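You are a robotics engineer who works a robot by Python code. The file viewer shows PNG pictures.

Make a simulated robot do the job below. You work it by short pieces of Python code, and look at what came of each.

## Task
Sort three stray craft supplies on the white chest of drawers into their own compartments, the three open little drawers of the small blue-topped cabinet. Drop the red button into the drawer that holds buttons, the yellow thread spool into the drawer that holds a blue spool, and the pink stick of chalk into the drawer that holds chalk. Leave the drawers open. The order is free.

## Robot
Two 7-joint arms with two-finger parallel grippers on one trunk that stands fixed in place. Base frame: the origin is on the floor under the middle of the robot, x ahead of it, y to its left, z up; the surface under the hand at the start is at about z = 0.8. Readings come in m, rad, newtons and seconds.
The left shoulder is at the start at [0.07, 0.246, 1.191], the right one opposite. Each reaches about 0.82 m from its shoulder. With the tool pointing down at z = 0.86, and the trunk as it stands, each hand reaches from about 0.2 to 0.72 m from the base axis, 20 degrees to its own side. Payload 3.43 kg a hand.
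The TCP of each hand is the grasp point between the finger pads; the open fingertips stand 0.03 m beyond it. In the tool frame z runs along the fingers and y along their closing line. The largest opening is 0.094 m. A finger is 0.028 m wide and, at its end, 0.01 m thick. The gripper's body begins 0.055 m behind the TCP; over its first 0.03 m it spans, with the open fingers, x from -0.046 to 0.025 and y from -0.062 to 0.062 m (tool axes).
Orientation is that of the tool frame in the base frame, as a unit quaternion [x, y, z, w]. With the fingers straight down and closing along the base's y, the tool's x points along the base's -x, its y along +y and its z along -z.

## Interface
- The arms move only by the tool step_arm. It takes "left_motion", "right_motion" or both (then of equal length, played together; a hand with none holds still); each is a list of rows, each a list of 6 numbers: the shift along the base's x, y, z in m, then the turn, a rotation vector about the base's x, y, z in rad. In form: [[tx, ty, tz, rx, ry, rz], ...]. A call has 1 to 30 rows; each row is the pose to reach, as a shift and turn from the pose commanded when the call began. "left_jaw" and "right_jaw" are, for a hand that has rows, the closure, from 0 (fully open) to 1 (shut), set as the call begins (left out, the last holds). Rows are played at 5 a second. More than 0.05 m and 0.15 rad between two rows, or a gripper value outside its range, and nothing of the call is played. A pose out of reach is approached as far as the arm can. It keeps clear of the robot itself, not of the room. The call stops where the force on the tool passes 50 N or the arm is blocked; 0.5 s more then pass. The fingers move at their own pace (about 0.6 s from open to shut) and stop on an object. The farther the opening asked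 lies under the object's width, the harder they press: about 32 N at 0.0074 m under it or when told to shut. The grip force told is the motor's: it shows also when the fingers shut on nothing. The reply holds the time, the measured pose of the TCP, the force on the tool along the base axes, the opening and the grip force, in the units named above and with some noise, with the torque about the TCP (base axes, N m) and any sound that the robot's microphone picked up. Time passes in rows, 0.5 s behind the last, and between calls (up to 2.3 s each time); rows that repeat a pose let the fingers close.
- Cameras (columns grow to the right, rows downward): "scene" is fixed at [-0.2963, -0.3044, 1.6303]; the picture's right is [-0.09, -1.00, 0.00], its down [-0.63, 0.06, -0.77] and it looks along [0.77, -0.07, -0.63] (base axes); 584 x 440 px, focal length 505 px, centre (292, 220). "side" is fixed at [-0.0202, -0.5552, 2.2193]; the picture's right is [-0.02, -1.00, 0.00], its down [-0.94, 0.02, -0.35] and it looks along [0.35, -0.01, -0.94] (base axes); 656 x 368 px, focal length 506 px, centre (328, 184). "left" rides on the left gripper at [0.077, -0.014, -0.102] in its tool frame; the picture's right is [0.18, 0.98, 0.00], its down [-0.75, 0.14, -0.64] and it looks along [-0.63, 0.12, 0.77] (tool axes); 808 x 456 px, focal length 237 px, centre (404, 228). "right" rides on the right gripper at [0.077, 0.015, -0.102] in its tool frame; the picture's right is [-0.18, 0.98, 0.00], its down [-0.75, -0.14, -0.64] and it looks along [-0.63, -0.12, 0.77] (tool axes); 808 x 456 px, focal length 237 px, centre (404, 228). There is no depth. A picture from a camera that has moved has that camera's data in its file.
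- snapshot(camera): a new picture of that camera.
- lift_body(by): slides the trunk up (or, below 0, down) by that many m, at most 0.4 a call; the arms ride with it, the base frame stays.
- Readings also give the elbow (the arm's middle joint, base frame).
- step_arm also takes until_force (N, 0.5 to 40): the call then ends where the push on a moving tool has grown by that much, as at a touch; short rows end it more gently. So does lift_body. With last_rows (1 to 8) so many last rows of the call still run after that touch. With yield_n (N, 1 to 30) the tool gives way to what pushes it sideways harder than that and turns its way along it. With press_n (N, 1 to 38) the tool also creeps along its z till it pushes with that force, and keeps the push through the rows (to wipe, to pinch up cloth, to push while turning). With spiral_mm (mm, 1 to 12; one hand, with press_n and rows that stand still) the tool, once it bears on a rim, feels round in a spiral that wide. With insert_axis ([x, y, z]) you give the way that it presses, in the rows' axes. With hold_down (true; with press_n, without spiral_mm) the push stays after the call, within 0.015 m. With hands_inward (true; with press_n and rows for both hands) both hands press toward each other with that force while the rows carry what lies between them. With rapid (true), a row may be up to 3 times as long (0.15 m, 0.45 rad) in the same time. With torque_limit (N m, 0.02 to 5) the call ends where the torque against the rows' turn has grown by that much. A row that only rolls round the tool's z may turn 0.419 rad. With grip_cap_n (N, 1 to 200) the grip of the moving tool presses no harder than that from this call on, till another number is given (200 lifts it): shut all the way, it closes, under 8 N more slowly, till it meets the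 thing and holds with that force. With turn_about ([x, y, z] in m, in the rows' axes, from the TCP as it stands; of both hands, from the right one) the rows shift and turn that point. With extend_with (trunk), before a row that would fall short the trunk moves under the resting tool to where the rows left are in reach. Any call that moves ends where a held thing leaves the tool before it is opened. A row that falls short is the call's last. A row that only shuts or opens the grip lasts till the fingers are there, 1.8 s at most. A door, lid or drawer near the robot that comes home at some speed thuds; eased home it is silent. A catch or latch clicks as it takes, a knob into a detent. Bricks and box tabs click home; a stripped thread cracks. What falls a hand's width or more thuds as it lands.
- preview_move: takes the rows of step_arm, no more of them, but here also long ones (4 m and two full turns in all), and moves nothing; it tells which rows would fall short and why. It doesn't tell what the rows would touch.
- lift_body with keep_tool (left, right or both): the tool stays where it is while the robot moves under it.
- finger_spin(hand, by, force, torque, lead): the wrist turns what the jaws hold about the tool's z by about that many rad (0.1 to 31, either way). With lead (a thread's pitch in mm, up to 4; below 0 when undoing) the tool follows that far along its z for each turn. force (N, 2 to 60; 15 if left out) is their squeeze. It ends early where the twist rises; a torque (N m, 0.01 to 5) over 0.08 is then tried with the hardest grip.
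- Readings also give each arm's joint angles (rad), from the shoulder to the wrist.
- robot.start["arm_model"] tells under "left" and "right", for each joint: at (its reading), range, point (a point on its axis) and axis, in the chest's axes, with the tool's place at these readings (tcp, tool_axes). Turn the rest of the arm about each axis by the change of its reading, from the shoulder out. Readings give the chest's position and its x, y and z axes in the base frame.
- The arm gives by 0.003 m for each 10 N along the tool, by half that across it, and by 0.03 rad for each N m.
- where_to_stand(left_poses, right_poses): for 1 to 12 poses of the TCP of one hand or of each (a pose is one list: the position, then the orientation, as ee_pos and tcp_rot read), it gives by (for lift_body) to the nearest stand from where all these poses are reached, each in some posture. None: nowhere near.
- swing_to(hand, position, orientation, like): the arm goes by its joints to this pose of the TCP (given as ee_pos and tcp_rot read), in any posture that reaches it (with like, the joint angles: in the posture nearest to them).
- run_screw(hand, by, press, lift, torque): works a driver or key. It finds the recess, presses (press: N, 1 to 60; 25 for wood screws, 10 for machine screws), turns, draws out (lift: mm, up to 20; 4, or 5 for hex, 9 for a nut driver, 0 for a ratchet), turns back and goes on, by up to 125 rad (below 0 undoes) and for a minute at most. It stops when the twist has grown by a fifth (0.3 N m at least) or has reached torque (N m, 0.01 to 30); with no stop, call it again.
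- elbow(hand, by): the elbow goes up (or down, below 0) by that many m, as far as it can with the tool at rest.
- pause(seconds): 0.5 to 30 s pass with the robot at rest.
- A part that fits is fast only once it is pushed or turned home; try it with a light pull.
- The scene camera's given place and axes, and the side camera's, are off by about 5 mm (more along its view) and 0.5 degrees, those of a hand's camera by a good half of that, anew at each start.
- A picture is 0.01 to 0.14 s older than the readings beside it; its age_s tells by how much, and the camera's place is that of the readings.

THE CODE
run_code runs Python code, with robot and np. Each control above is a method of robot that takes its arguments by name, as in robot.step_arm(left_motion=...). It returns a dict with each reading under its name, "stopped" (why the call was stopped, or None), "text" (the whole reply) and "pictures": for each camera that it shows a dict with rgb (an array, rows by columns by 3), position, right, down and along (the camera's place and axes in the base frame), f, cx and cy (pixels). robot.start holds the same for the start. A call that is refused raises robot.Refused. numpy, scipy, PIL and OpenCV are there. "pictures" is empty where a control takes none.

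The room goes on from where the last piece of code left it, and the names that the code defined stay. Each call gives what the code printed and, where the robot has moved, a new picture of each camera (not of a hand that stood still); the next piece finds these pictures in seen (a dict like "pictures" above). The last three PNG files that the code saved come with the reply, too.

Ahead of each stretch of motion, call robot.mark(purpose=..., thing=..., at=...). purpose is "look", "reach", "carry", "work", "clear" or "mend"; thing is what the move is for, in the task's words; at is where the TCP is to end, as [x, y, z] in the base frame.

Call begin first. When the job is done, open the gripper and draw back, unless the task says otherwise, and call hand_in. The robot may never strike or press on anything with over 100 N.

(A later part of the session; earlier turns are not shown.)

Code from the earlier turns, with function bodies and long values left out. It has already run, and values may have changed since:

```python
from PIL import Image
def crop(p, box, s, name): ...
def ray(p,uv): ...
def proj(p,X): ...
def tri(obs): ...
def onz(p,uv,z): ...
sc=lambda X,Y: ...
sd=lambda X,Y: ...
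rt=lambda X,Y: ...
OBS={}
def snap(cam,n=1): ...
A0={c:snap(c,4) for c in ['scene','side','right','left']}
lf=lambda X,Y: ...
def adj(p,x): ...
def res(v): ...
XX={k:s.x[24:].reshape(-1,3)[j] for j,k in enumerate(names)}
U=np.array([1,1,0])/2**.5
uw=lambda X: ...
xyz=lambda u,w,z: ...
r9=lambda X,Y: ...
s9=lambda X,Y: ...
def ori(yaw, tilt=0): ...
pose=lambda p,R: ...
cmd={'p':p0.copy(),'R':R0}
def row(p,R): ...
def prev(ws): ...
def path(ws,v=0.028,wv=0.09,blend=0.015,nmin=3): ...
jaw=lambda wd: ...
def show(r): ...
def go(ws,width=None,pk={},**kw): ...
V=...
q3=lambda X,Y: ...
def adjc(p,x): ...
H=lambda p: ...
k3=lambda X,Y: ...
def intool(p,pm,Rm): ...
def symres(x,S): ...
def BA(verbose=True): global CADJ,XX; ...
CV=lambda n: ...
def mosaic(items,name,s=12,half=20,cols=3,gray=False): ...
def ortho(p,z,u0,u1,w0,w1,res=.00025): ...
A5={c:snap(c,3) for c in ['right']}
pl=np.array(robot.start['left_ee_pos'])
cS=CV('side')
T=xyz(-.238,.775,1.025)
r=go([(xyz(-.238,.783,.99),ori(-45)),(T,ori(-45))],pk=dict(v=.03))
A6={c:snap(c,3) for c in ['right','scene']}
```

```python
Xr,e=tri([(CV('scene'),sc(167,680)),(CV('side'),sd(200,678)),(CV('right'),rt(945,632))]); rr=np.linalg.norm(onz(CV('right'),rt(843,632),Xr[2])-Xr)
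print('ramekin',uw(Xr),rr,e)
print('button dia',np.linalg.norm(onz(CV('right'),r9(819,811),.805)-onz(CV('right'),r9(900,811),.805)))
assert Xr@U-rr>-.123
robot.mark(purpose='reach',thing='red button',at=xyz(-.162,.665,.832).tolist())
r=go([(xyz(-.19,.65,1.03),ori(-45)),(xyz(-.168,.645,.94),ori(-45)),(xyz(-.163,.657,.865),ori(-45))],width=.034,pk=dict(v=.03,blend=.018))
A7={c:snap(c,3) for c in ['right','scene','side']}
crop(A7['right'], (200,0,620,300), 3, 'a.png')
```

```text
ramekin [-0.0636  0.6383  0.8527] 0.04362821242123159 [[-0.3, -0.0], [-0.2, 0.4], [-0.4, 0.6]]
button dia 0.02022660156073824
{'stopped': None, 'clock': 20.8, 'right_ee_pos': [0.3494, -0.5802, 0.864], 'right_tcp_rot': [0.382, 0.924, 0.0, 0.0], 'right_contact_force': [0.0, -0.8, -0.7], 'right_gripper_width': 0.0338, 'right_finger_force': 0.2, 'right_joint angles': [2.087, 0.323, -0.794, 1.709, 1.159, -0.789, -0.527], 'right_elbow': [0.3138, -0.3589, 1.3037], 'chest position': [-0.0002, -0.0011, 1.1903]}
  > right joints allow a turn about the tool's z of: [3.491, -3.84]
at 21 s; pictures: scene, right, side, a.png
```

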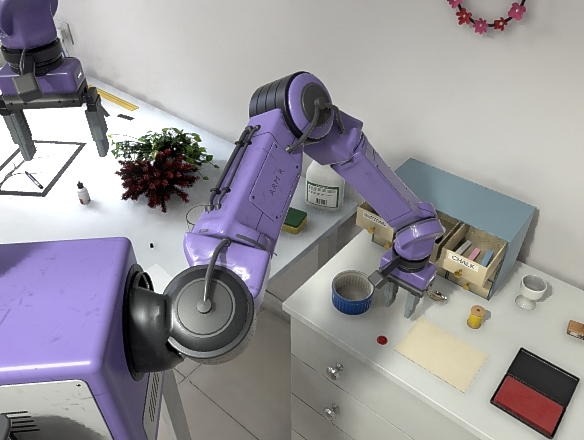

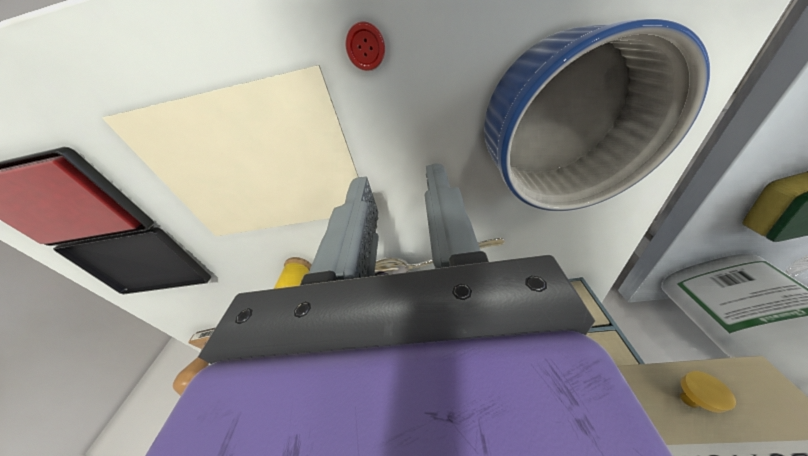

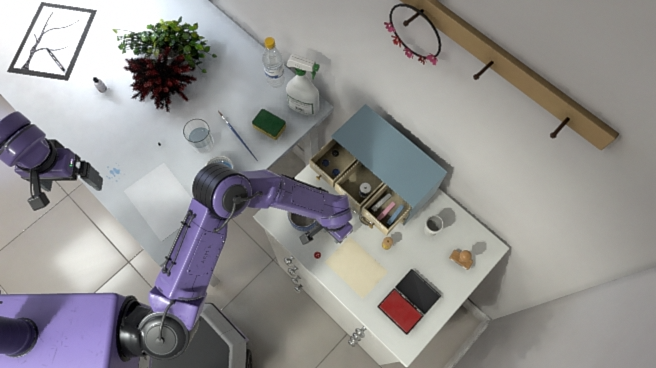

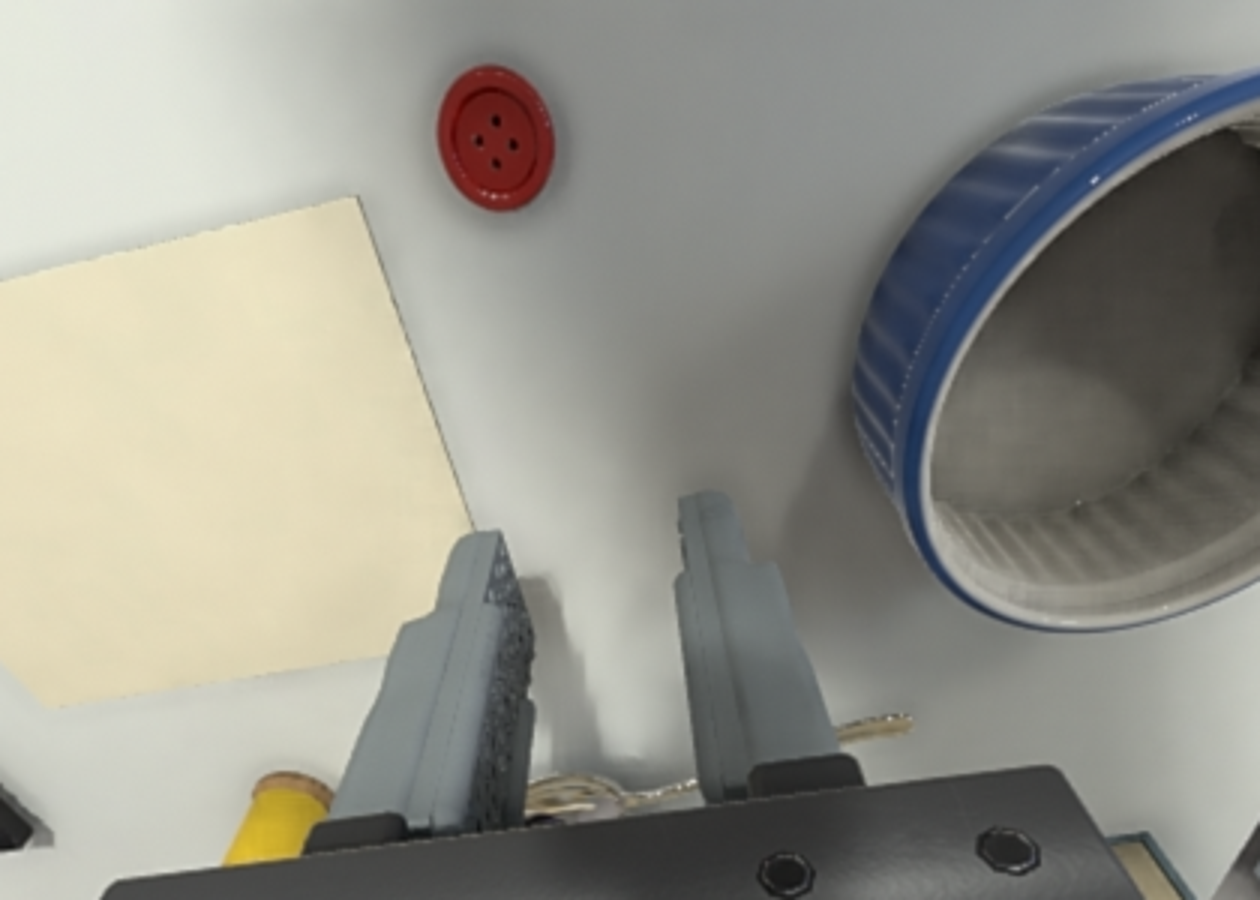

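```python
V['r7']=('right',A7['right'])
OBS['paperB']['r7']=q3(357,196); OBS['paperD']['r7']=q3(46,711); OBS['paperC']['r7']=(103,116.5); OBS['spoonend']['r7']=q3(913,722)
def redc(p,uv,h=12):
    x0,y0=int(uv[0])-h,int(uv[1])-h; a=np.asarray(p['rgb'],float)[y0:y0+2*h,x0:x0+2*h]
    m=np.clip(a[...,0]-a[...,1]-15,0,40); yy,xx=np.mgrid[:2*h,:2*h]
    return (x0+.5+(m*xx).sum()/m.sum(),y0+.5+(m*yy).sum()/m.sum())
OBS['button2']={'r7':q3(496,142),'scene':redc(A7['scene'],(382,340)),'side':redc(A7['side'],(318,255),8)}
print(OBS['button2'], redc(A7['right'],(365,46),32), redc(snap('right'),(365,46),32))
BA()
for z in [.802,.806]: print(uw(onz(CV('r7'),q3(496,142),z)))
d=np.abs(A7['scene']['rgb']-A6['scene']['rgb']).max(2)
Image.fromarray(np.clip(d*3,0,255).astype(np.uint8)).crop((280,140,584,440)).resize((1216,1200)).save('a.png')
crop(A7['scene'], (320,200,520,380), 6, 'b.png')
```

```text
{'r7': (365.33333333333337, 47.333333333333336), 'scene': (np.float64(382.31556503198294), np.float64(340.1819029850746)), 'side': (np.float64(317.32500885582715), np.float64(255.2091746369111))} (np.float64(365.19498416647815), np.float64(46.13872992535625)) (np.float64(365.1912456482975), np.float64(46.14637853443152))
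[[ 0.0002  0.0033  0.0005 -0.0057  0.0003  0.0041]
 [-0.0004  0.0039 -0.0037  0.0041  0.0019  0.0002]
 [ 0.0022  0.0014 -0.0002 -0.0057 -0.0014  0.007 ]
 [ 0.0009 -0.      0.0018 -0.0014  0.002   0.0011]] 0.9791894849047731
[[ 0.0222  0.0402 -0.0664]
 [ 0.0223  0.022  -0.0664]
 [ 0.0222  0.0479 -0.0583]
 [ 0.0124  0.0148 -0.002 ]
 [ 0.0126  0.0104  0.0259]] [ 0.   0.2 -0.  -0.2  0.   0.1 -0.  -0.1  0.1  0.7 -0.1 -0.5 -0.8 -0.
  0.2  0.4  0.1  0.2 -0.8 -0.4 -1.6  0.9 -0.1 -0.1  0.2 -0.5 -0.6 -0. ]
button [ 0.3582 -0.5856  0.8049] [-0.1608  0.6673  0.8049] [0.0009 0.0005 0.0024]
spool_top [ 0.3233 -0.7316  0.8481] [-0.2887  0.746   0.8481] [0.0004 0.0004 0.0024]
bluespool_top [ 0.4401 -0.6661  0.9674] [-0.1598  0.7823  0.9674] [0.0013 0.0004 0.0026]
paperA [ 0.3516 -0.6298  0.8046] [-0.1967  0.694   0.8046] [0.0007 0.0004 0.0024]
paperB [ 0.2777 -0.554   0.8044] [-0.1954  0.5881  0.8044] [0.0004 0.0005 0.0024]
paperC [ 0.1728 -0.6572  0.8038] [-0.3426  0.5869  0.8038] [0.0006 0.0007 0.0024]
paperD [ 0.2468 -0.7326  0.8043] [-0.3435  0.6925  0.8043] [0.0004 0.0004 0.0024]
cabFL [ 0.5897 -0.5791  0.9741] [0.0075 0.8265 0.9741] [0.0011 0.0006 0.0024]
cabFR [ 0.3798 -0.7854  0.974 ] [-0.2868  0.824   0.974 ] [0.0009 0.001  0.0025]
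cabBL [ 0.6882 -0.6776  0.9742] [0.0075 0.9657 0.9742] [0.0015 0.0009 0.0024]
cabBR [ 0.4768 -0.8847  0.9741] [-0.2884  0.9627  0.9741] [0.0012 0.0012 0.0025]
blackbtn [ 0.5589 -0.5903  0.9264] [-0.0222  0.8126  0.9264] [0.0014 0.0007 0.0026]
chFR [ 0.3203 -0.7192  0.9687] [-0.282   0.7351  0.9687] [0.0003 0.0004 0.0023]
chFL [ 0.3839 -0.6556  0.9688] [-0.1921  0.735   0.9688] [0.0004 0.0003 0.0023]
thFR [ 0.3885 -0.6503  0.9689] [-0.1851  0.7346  0.9689] [0.0004 0.0003 0.0023]
thFL [ 0.4528 -0.5879  0.969 ] [-0.0955  0.7358  0.969 ] [0.0006 0.0004 0.0023]
btFR [ 0.459  -0.5821  0.9679] [-0.0871  0.7361  0.9679] [0.0006 0.0005 0.0023]
btFL [ 0.5225 -0.5193  0.9689] [0.0022 0.7366 0.9689] [0.001  0.0009 0.0023]
spoonend [ 0.4727 -0.5884  0.8048] [-0.0819  0.7503  0.8048] [0.0011 0.0007 0.0025]
ck1 [ 0.2344 -0.5636  0.8118] [-0.2328  0.5643  0.8118] [0.0006 0.0004 0.0026]
ck2 [ 0.2858 -0.5226  0.8118] [-0.1675  0.5716  0.8118] [0.001  0.0006 0.0026]
ck3 [ 0.2276 -0.5552  0.8117] [-0.2316  0.5535  0.8117] [0.0005 0.0004 0.0026]
white_back [ 0.4319 -0.7358  0.9339] [-0.2149  0.8257  0.9339] [0.0015 0.0015 0.0036]
chBotL [ 0.3835 -0.6556  0.9209] [-0.1924  0.7347  0.9209] [0.0005 0.0003 0.0023]
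thBotR [ 0.3888 -0.6502  0.9211] [-0.1848  0.7347  0.9211] [0.0005 0.0003 0.0023]
chBotR [ 0.3199 -0.7193  0.92  ] [-0.2824  0.7348  0.92  ] [0.0004 0.0006 0.0026]
knobC [ 0.3413 -0.6768  0.9374] [-0.2372  0.7199  0.9374] [0.0005 0.0004 0.0023]
knobT [ 0.4088 -0.6085  0.9393] [-0.1412  0.7193  0.9393] [0.0009 0.0006 0.0027]
button2 [ 0.2961 -0.5311  0.8117] [-0.1661  0.5849  0.8117] [0.0004 0.0003 0.0028]
[-0.1673  0.5852  0.802 ]
[-0.1668  0.5851  0.806 ]
at 21 s; pictures: a.png, b.png
```

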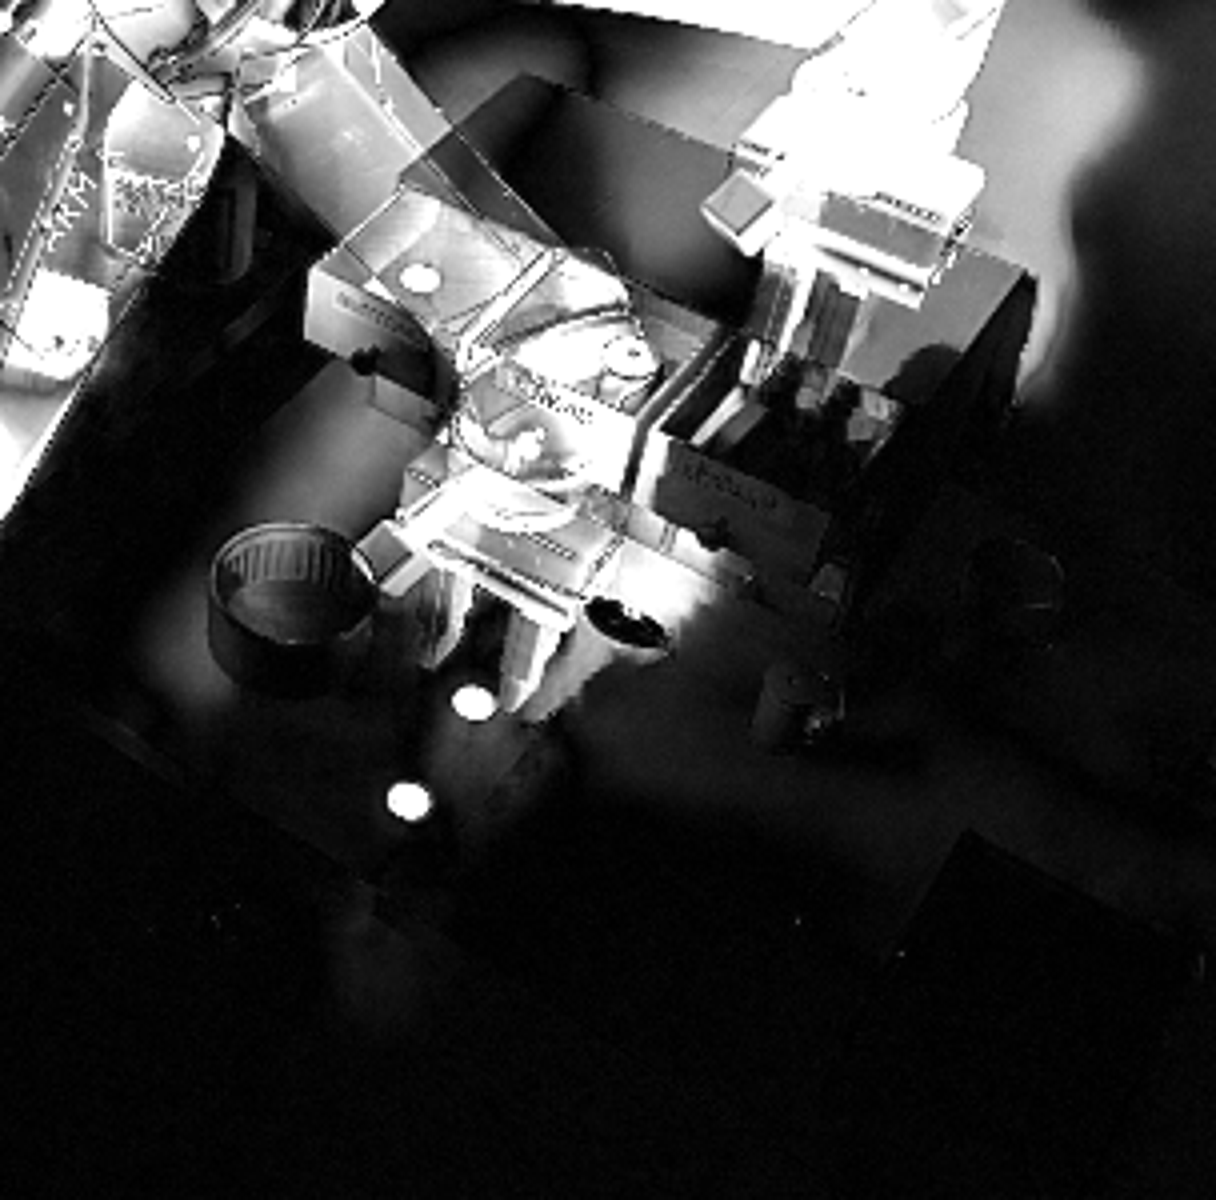

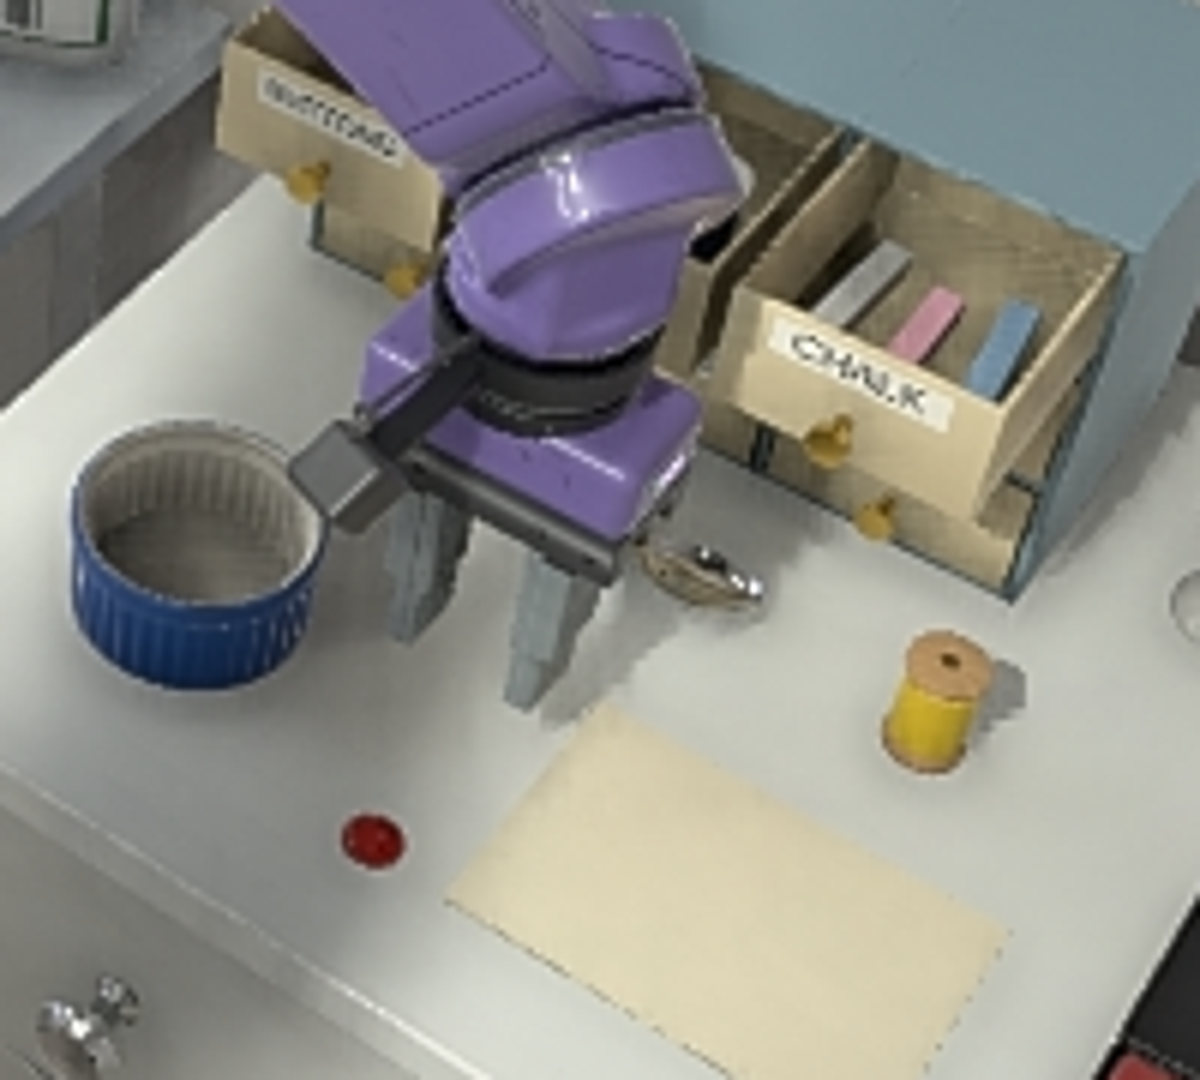

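```python
robot.mark(purpose='reach',thing='red button',at=xyz(-.167,.585,.832).tolist())
r=go([(xyz(-.167,.592,.856),ori(-45)),(xyz(-.167,.585,.843),ori(-45))],width=.031,pk=dict(v=.025,blend=.01))
A8={c:snap(c,3) for c in ['right','scene']}
crop(A8['right'], (310,110,490,260), 6, 'a.png')
uv=redc(A8['right'],(398,180),26); print(uv)
for z in [.802,.805,.808]: print(uw(onz(H(A8['right']),uv,z)))
print(uw(np.array(r['right_ee_pos'])))
```

```text
{'stopped': None, 'clock': 22.7, 'right_ee_pos': [0.296, -0.5306, 0.8422], 'right_tcp_rot': [0.382, 0.924, 0.0, 0.0], 'right_contact_force': [-0.1, 0.9, -0.1], 'right_gripper_width': 0.0313, 'right_finger_force': 0.1, 'right_joint angles': [2.176, 0.349, -0.74, 1.97, 1.253, -0.553, -0.841], 'right_elbow': [0.2998, -0.3644, 1.326], 'chest position': [-0.0003, -0.0009, 1.1903]}
  > right joints allow a turn about the tool's z of: [3.84, -3.84]
(np.float64(397.0609504445726), np.float64(175.97934937638456))
[-0.1689  0.583   0.802 ]
[-0.1685  0.5815  0.805 ]
[-0.1681  0.5799  0.808 ]
[-0.1659  0.5845  0.8422]
at 23 s; pictures: scene, right, side, a.png
```

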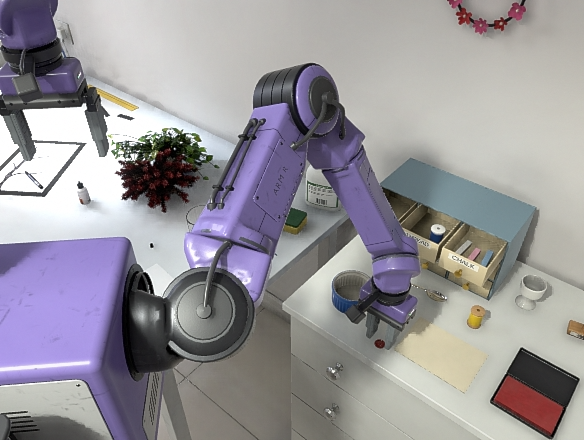

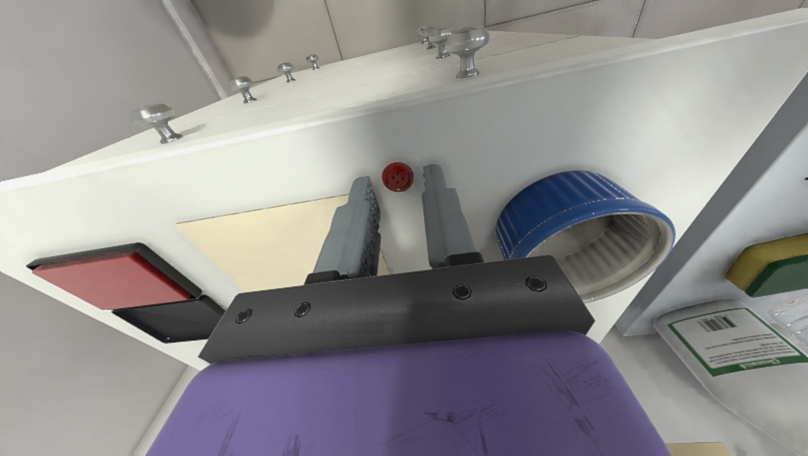

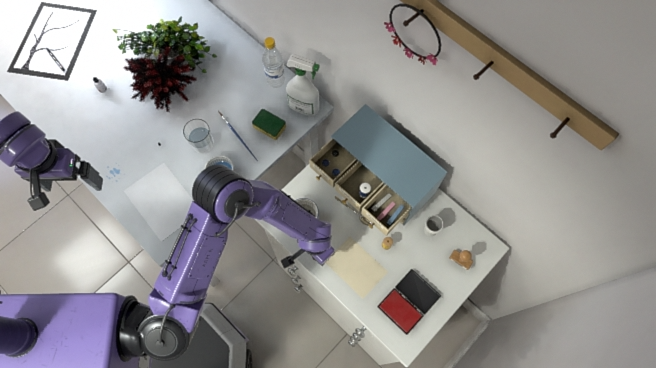

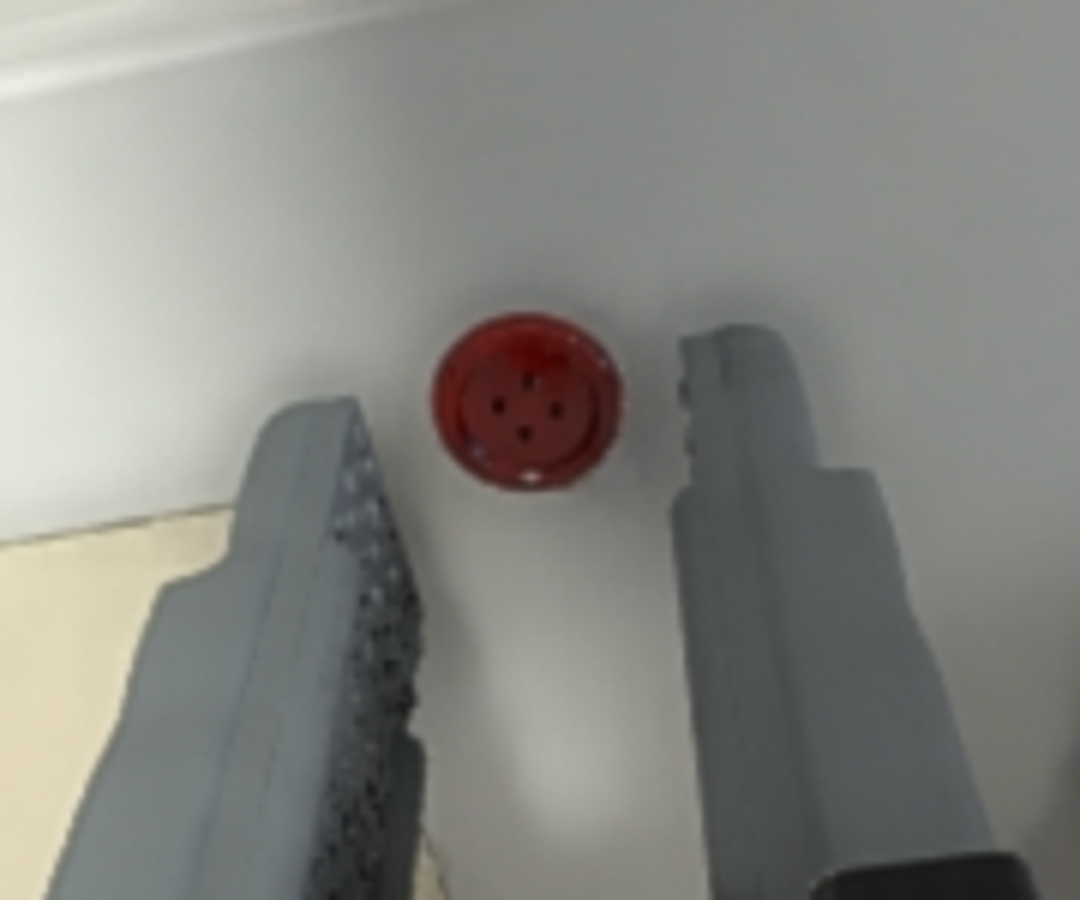

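```python
robot.mark(purpose='reach',thing='red button',at=xyz(-.1675,.584,.831).tolist())
zs=[.840,.837,.835]+list(np.arange(.834,.8245,-.001))
r=robot.step_arm(right_motion=[row(xyz(-.1675,.584,z),ori(-45)) for z in zs],until_force=3); show(r)
A9={c:snap(c,3) for c in ['right']}
crop(A9['right'], (310,110,490,260), 6, 'a.png')
```

```text
{'stopped': "stopped in row 11 (right hand): the force on the tool changed by as much as was asked; the commanded pose now lies on the row's line, as far along as the tool got", 'clock': 25.4, 'right_ee_pos': [0.2965, -0.531, 0.8299], 'right_tcp_rot': [0.382, 0.924, 0.0, 0.0], 'right_contact_force': [0.7, 1.3, 0.2], 'right_gripper_width': 0.0313, 'right_finger_force': 0.2, 'right_joint angles': [2.15, 0.38, -0.712, 1.95, 1.258, -0.524, -0.864], 'right_elbow': [0.3016, -0.3744, 1.3183], 'chest position': [-0.0003, -0.0008, 1.1902]}
  > right joints allow a turn about the tool's z of: [3.84, -4.014]
  > stopped in row 11 (right hand): the force on the tool changed by as much as was asked; the commanded pose now lies on the row's line, as far along as the tool got
at 25 s; pictures: scene, right, side, a.png
```

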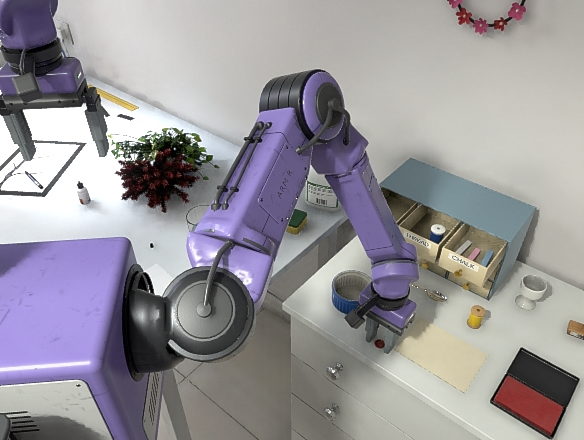

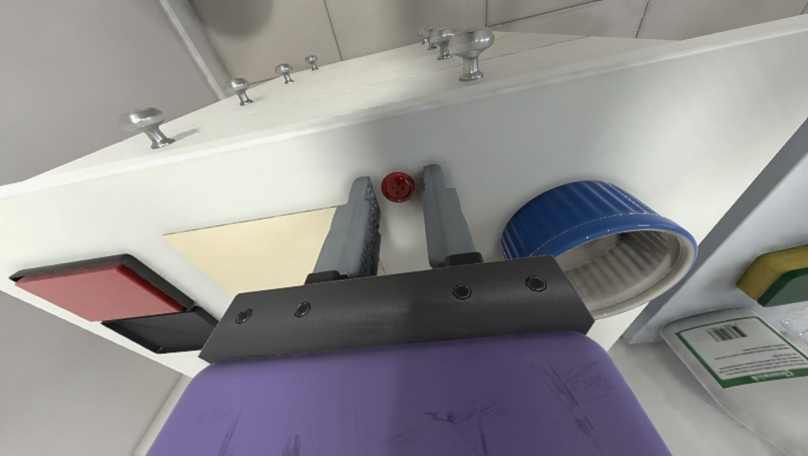

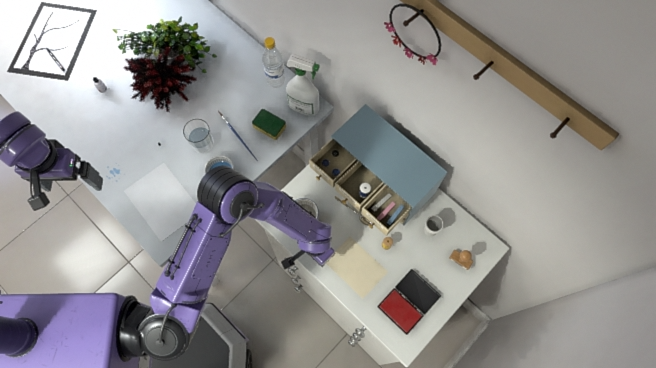

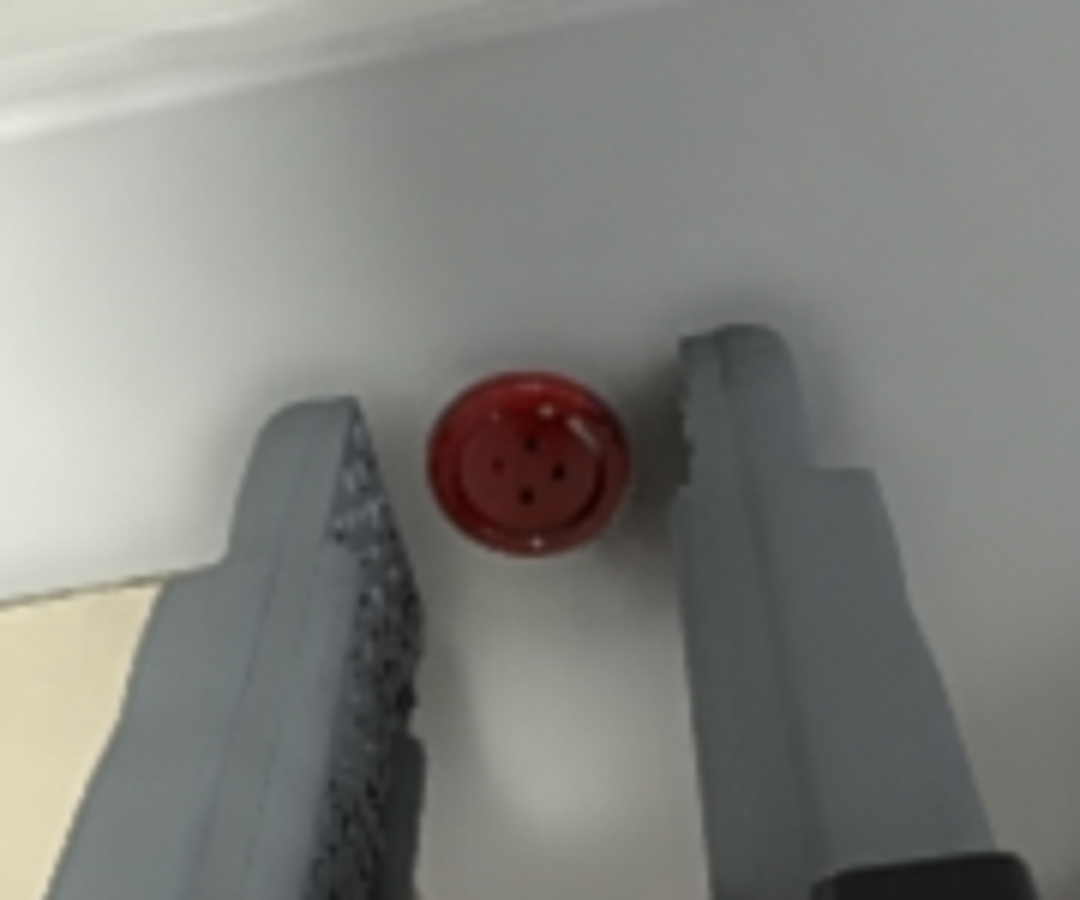

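```python
cmd['p']=xyz(-.1675,.584,.8302); cmd['R']=ori(-45)
r=robot.step_arm(right_motion=[[0]*6],right_jaw=1,grip_cap_n=12); show(r)
A10={c:snap(c,3) for c in ['right','side']}
crop(A10['right'], (310,110,490,260), 6, 'a.png')
crop(A10['side'], (295,125,425,245), 9, 'b.png')
ZFIX={'paperA':.801,'paperD':.801}
OBS.pop('button2')
BA()
for q in [(392,319),(334,378),(396,433)]: print(uw(onz(CV('side'),sd(*q),XX['blackbtn'][2])))
```

```text
{'stopped': None, 'clock': 26.8, 'right_ee_pos': [0.2933, -0.5312, 0.8298], 'right_tcp_rot': [0.382, 0.924, 0.0, 0.0], 'right_contact_force': [0.2, 0.3, 0.6], 'right_gripper_width': 0.0208, 'right_finger_force': 9.7, 'right_joint angles': [2.15, 0.379, -0.712, 1.951, 1.257, -0.524, -0.862], 'right_elbow': [0.2998, -0.37, 1.3169], 'chest position': [-0.0003, -0.0009, 1.1903]}
  > right joints allow a turn about the tool's z of: [3.84, -4.014]
[[ 0.0005  0.0052  0.0026 -0.0063  0.      0.0039]
 [-0.0006  0.0046 -0.0009  0.0037  0.0021 -0.0004]
 [ 0.0022 -0.0006  0.0022 -0.0058 -0.0016  0.007 ]
 [ 0.001  -0.0009  0.0036 -0.0006  0.0027  0.0022]] 0.9514130857427057
[[ 0.022   0.0403 -0.0631]
 [ 0.0221  0.0221 -0.0631]
 [ 0.022   0.048  -0.055 ]
 [ 0.0123  0.0148  0.0013]
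 [ 0.0125  0.0105  0.0292]] [ 0.   0.2 -0.  -0.2  0.   0.1 -0.  -0.1  0.1  0.7 -0.1 -0.5 -0.9 -0.
  0.2  0.4  0.1  0.3 -1.  -0.4 -1.6  0.9 -0.1 -0.1  0.2 -0.4 -0.6 -0. ]
button [ 0.3581 -0.5855  0.8018] [-0.1608  0.6673  0.8018] [0.0009 0.0005 0.0011]
spool_top [ 0.3234 -0.7317  0.8448] [-0.2887  0.746   0.8448] [0.0004 0.0004 0.0008]
bluespool_top [ 0.4401 -0.6661  0.9643] [-0.1598  0.7822  0.9643] [0.0013 0.0004 0.0015]
paperA [ 0.3517 -0.6298  0.8012] [-0.1966  0.6941  0.8012] [0.0007 0.0004 0.0005]
paperB [ 0.2777 -0.5541  0.8011] [-0.1954  0.5882  0.8011] [0.0004 0.0005 0.0007]
paperC [ 0.1727 -0.6574  0.8005] [-0.3427  0.587   0.8005] [0.0006 0.0007 0.0007]
paperD [ 0.2468 -0.7326  0.801 ] [-0.3435  0.6926  0.801 ] [0.0004 0.0004 0.0004]
cabFL [ 0.5898 -0.5792  0.9709] [0.0075 0.8266 0.9709] [0.001  0.0006 0.0008]
cabFR [ 0.3799 -0.7855  0.9708] [-0.2868  0.8241  0.9708] [0.0009 0.001  0.001 ]
cabBL [ 0.6883 -0.6776  0.971 ] [0.0076 0.9658 0.971 ] [0.0015 0.0009 0.0009]
cabBR [ 0.4769 -0.8848  0.9709] [-0.2884  0.9629  0.9709] [0.0012 0.0012 0.0009]
blackbtn [ 0.5589 -0.5904  0.9233] [-0.0222  0.8127  0.9233] [0.0014 0.0007 0.0014]
chFR [ 0.3204 -0.7192  0.9655] [-0.282   0.7351  0.9655] [0.0003 0.0004 0.0008]
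chFL [ 0.384  -0.6555  0.9656] [-0.192   0.7351  0.9656] [0.0004 0.0003 0.0007]
thFR [ 0.3886 -0.6503  0.9657] [-0.1851  0.7346  0.9657] [0.0004 0.0003 0.0006]
thFL [ 0.4528 -0.5879  0.9659] [-0.0955  0.7359  0.9659] [0.0006 0.0004 0.0007]
btFR [ 0.459  -0.5821  0.9648] [-0.0871  0.7362  0.9648] [0.0006 0.0005 0.0008]
btFL [ 0.5226 -0.5193  0.9658] [0.0023 0.7367 0.9658] [0.001  0.0009 0.0008]
spoonend [ 0.4727 -0.5885  0.8016] [-0.0819  0.7504  0.8016] [0.0011 0.0007 0.0011]
ck1 [ 0.2343 -0.5636  0.8089] [-0.2328  0.5642  0.8089] [0.0006 0.0004 0.0014]
ck2 [ 0.2856 -0.5226  0.8089] [-0.1676  0.5715  0.8089] [0.001  0.0006 0.0014]
ck3 [ 0.2275 -0.5552  0.8088] [-0.2317  0.5535  0.8088] [0.0005 0.0004 0.0014]
white_back [ 0.4319 -0.7358  0.9307] [-0.2149  0.8257  0.9307] [0.0015 0.0015 0.0028]
chBotL [ 0.3835 -0.6556  0.9177] [-0.1924  0.7348  0.9177] [0.0005 0.0003 0.0007]
thBotR [ 0.3889 -0.6502  0.9179] [-0.1848  0.7347  0.9179] [0.0005 0.0003 0.0007]
chBotR [ 0.3199 -0.7193  0.9169] [-0.2824  0.7348  0.9169] [0.0004 0.0006 0.0014]
knobC [ 0.3414 -0.6768  0.9342] [-0.2372  0.7199  0.9342] [0.0005 0.0004 0.0006]
knobT [ 0.4089 -0.6085  0.9362] [-0.1412  0.7194  0.9362] [0.0008 0.0006 0.0016]
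[-0.0213  0.8127  0.9233]
[-0.0225  0.7723  0.9233]
[-0.0623  0.7723  0.9233]
at 27 s; pictures: scene, right, side, a.png, b.png
```

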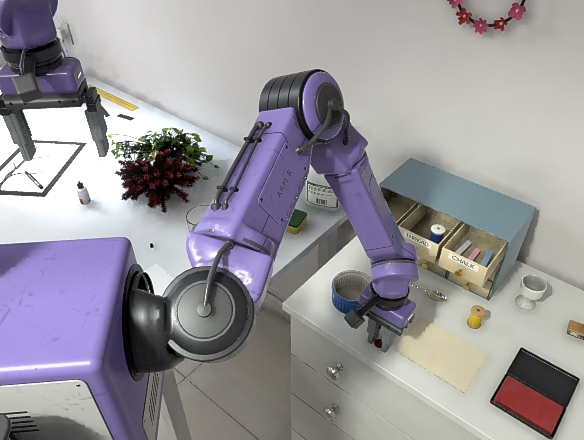

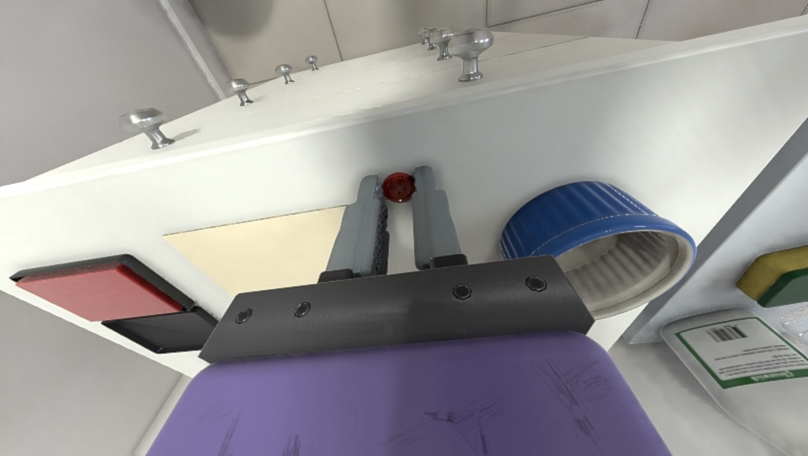

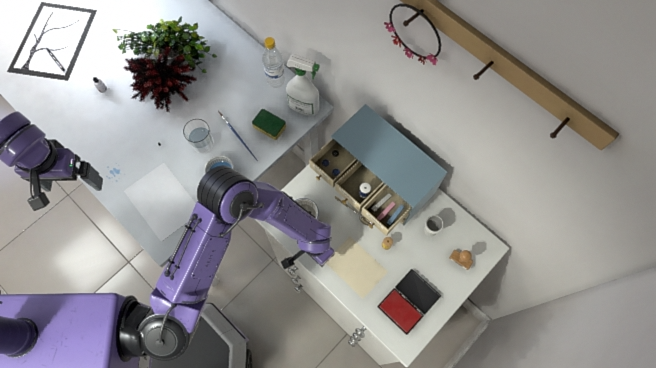

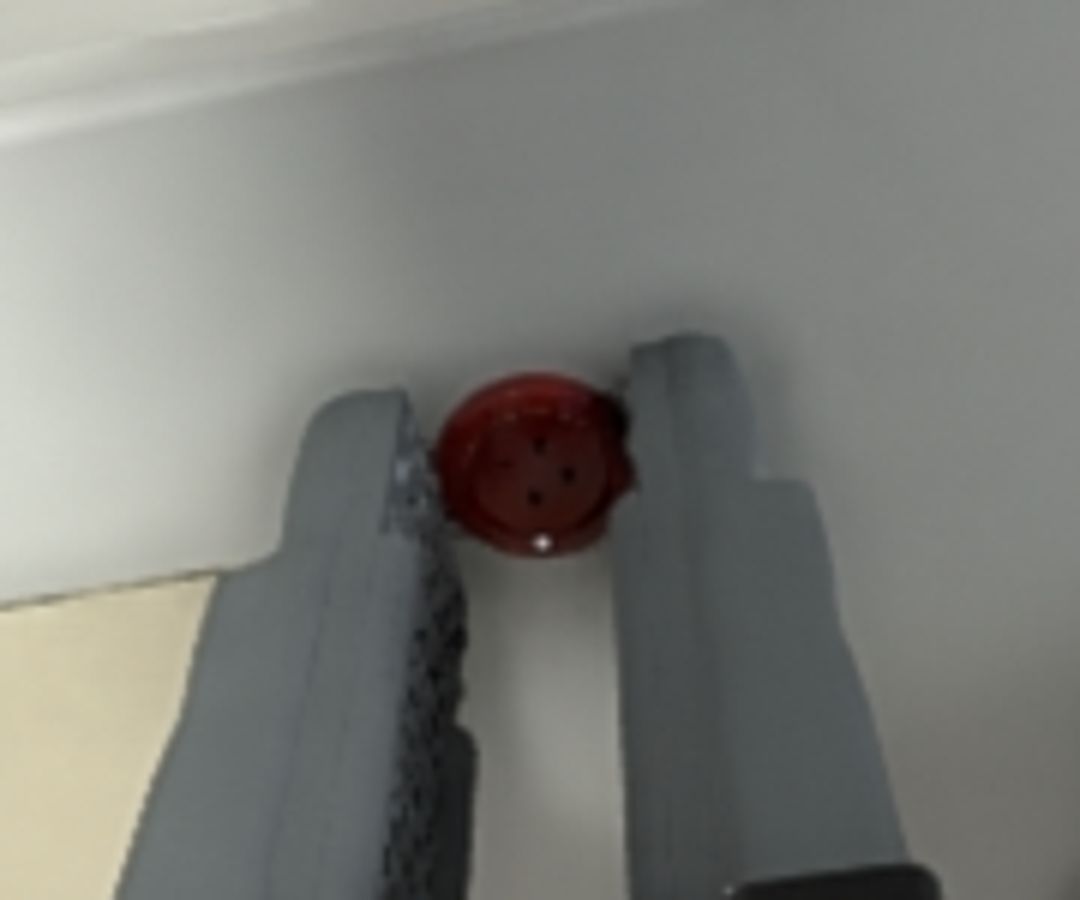

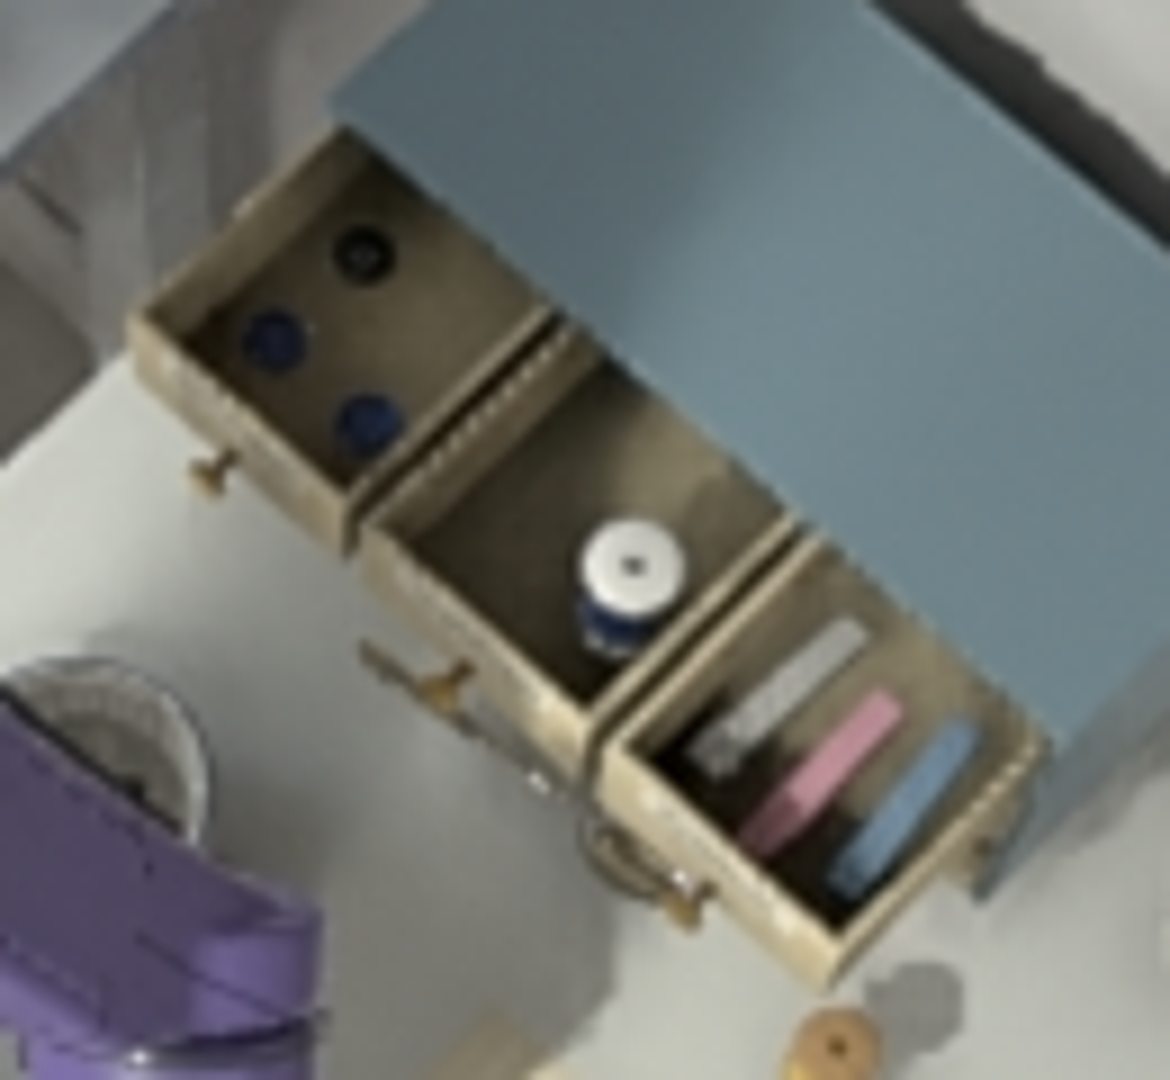

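```python
robot.mark(purpose='carry',thing='red button',at=xyz(-.046,.796,.959).tolist())
r=go([(cmd['p']+[0,0,.05],ori(-45)),(xyz(-.12,.66,1.025),ori(-45)),(xyz(-.053,.785,1.03),ori(-45)),(xyz(-.046,.796,1.012),ori(-45))],pk=dict(v=.028,blend=.018))
A11={c:snap(c,3) for c in ['right','scene']}
crop(A11['right'], (200,0,620,300), 3, 'a.png')
```

```text
{'stopped': None, 'clock': 30.5, 'right_ee_pos': [0.5305, -0.5951, 1.0118], 'right_tcp_rot': [0.383, 0.924, 0.002, -0.001], 'right_contact_force': [-0.4, -0.9, 0.3], 'right_gripper_width': 0.0208, 'right_finger_force': 9.1, 'right_joint angles': [2.039, 0.288, -0.833, 0.991, 1.075, -1.447, 0.278], 'right_elbow': [0.3217, -0.3485, 1.2967], 'chest position': [-0.0002, -0.0011, 1.1903]}
  > right joints allow a turn about the tool's z of: [2.793, -3.84]
at 30 s; pictures: scene, right, side, a.png
```

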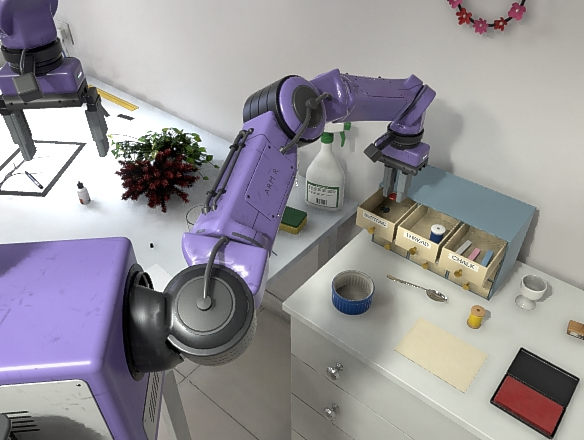

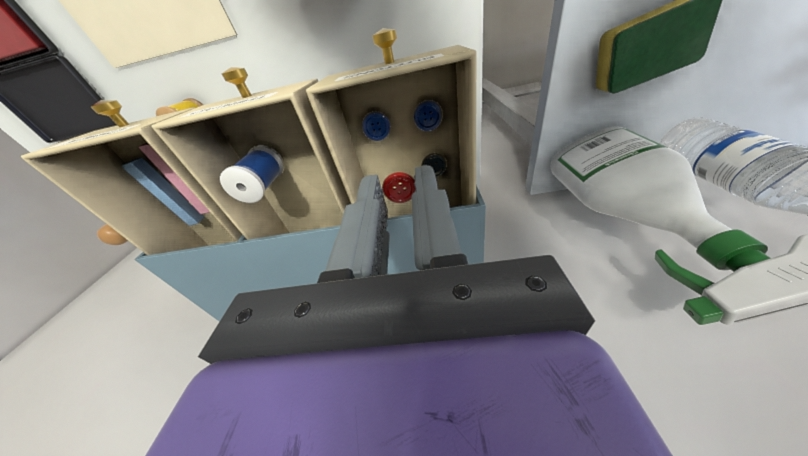

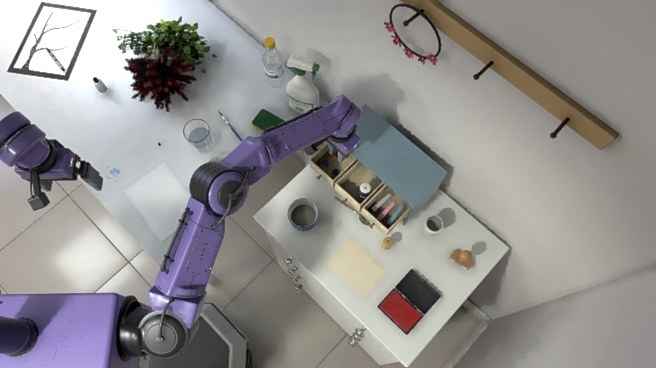

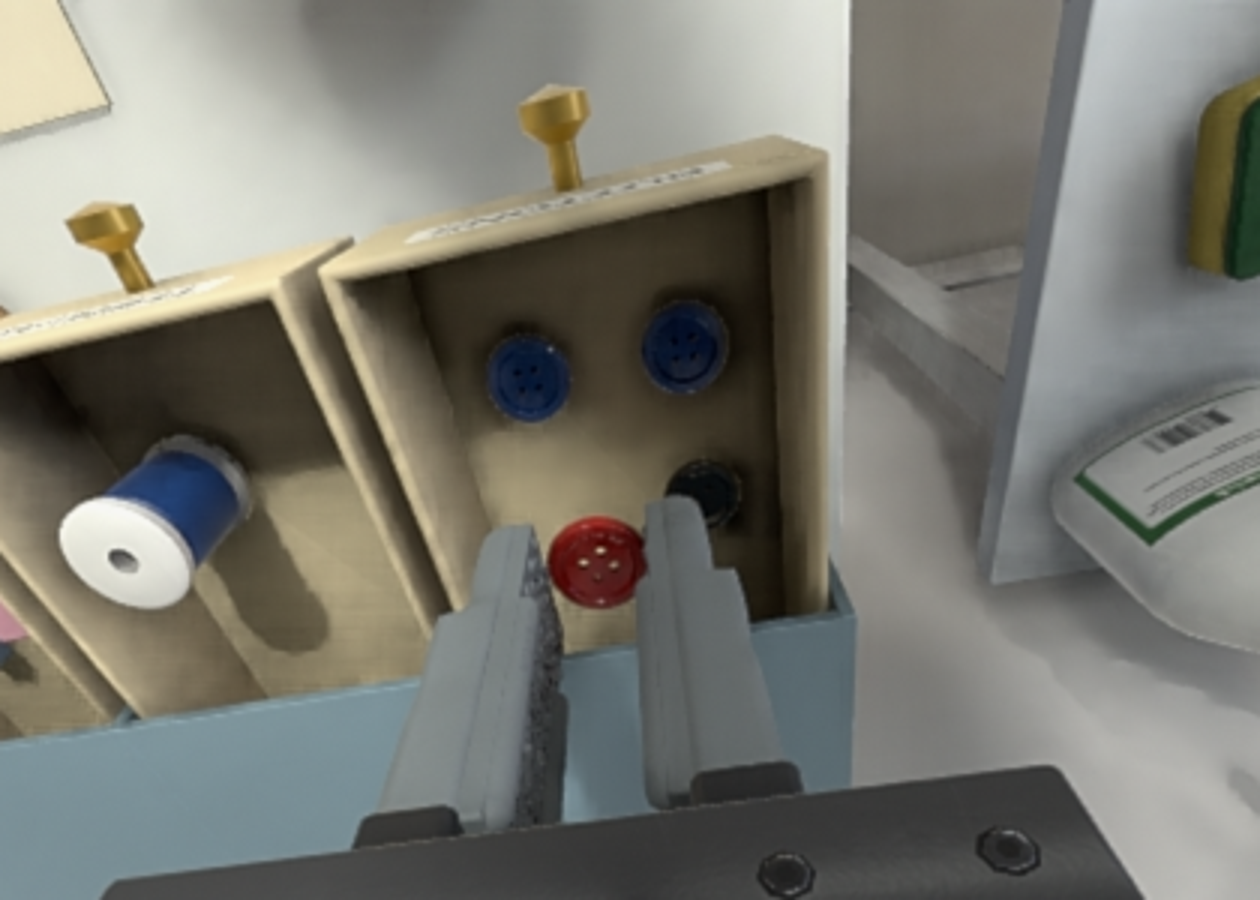

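```python
h=H(A11['right']); print(uw(onz(h,q3(318,268),.9655)),uw(onz(h,q3(829,151),.9655)),uw(onz(h,q3(857,616),.971)),uw(onz(h,q3(123,560),.9643)))
T=xyz(-.046,.797,.958)
robot.mark(purpose='carry',thing='red button',at=T.tolist())
r=go([(T,ori(-45))],pk=dict(v=.012),until_force=3)
if not r['stopped']:
    T=xyz(-.05,.79,1.022)
    robot.mark(purpose='clear',thing='red button',at=T.tolist())
    r=robot.step_arm(right_motion=[[0]*6],right_jaw=jaw(.029)); show(r)
    r=go([(xyz(-.046,.797,.99),ori(-45)),(T,ori(-45))],pk=dict(v=.03))
A12={c:snap(c,3) for c in ['right','scene','side']}
crop(A12['right'], (200,0,620,300), 3, 'a.png')
crop(A12['scene'], (340,170,584,400), 5, 'b.png')
```

```text
[-0.085   0.7335  0.9655] [0.0048 0.734  0.9655] [0.0102 0.8254 0.971 ] [-0.1574  0.7806  0.9643]
{'stopped': None, 'clock': 34.1, 'right_ee_pos': [0.5319, -0.5962, 0.9574], 'right_tcp_rot': [0.383, 0.924, 0.001, -0.003], 'right_contact_force': [-0.8, 1.0, -0.4], 'right_gripper_width': 0.0208, 'right_finger_force': 9.9, 'right_joint angles': [1.934, 0.319, -0.778, 0.962, 1.068, -1.353, 0.241], 'right_elbow': [0.3292, -0.3574, 1.266], 'chest position': [-0.0002, -0.0011, 1.1903]}
  > right joints allow a turn about the tool's z of: [2.793, -3.84]
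{'stopped': None, 'clock': 35.0, 'right_ee_pos': [0.532, -0.5962, 0.9572], 'right_tcp_rot': [0.384, 0.924, 0.001, -0.003], 'right_contact_force': [0.5, 0.3, -0.1], 'right_gripper_width': 0.0293, 'right_finger_force': 0.1, 'right_joint angles': [1.934, 0.321, -0.778, 0.96, 1.068, -1.353, 0.243], 'right_elbow': [0.3258, -0.3578, 1.267], 'chest position': [-0.0002, -0.001, 1.1903]}
  > right joints allow a turn about the tool's z of: [2.793, -3.84]
{'stopped': None, 'clock': 36.4, 'right_ee_pos': [0.523, -0.5928, 1.0215], 'right_tcp_rot': [0.383, 0.924, 0.002, -0.001], 'right_contact_force': [0.0, 0.0, 1.1], 'right_gripper_width': 0.0293, 'right_finger_force': 0.0, 'right_joint angles': [2.07, 0.271, -0.85, 1.03, 1.077, -1.454, 0.265], 'right_elbow': [0.3203, -0.3471, 1.3024], 'chest position': [-0.0001, -0.001, 1.191]}
  > right joints allow a turn about the tool's z of: [2.793, -4.014]
at 36 s; pictures: scene, right, side, a.png, b.png
```

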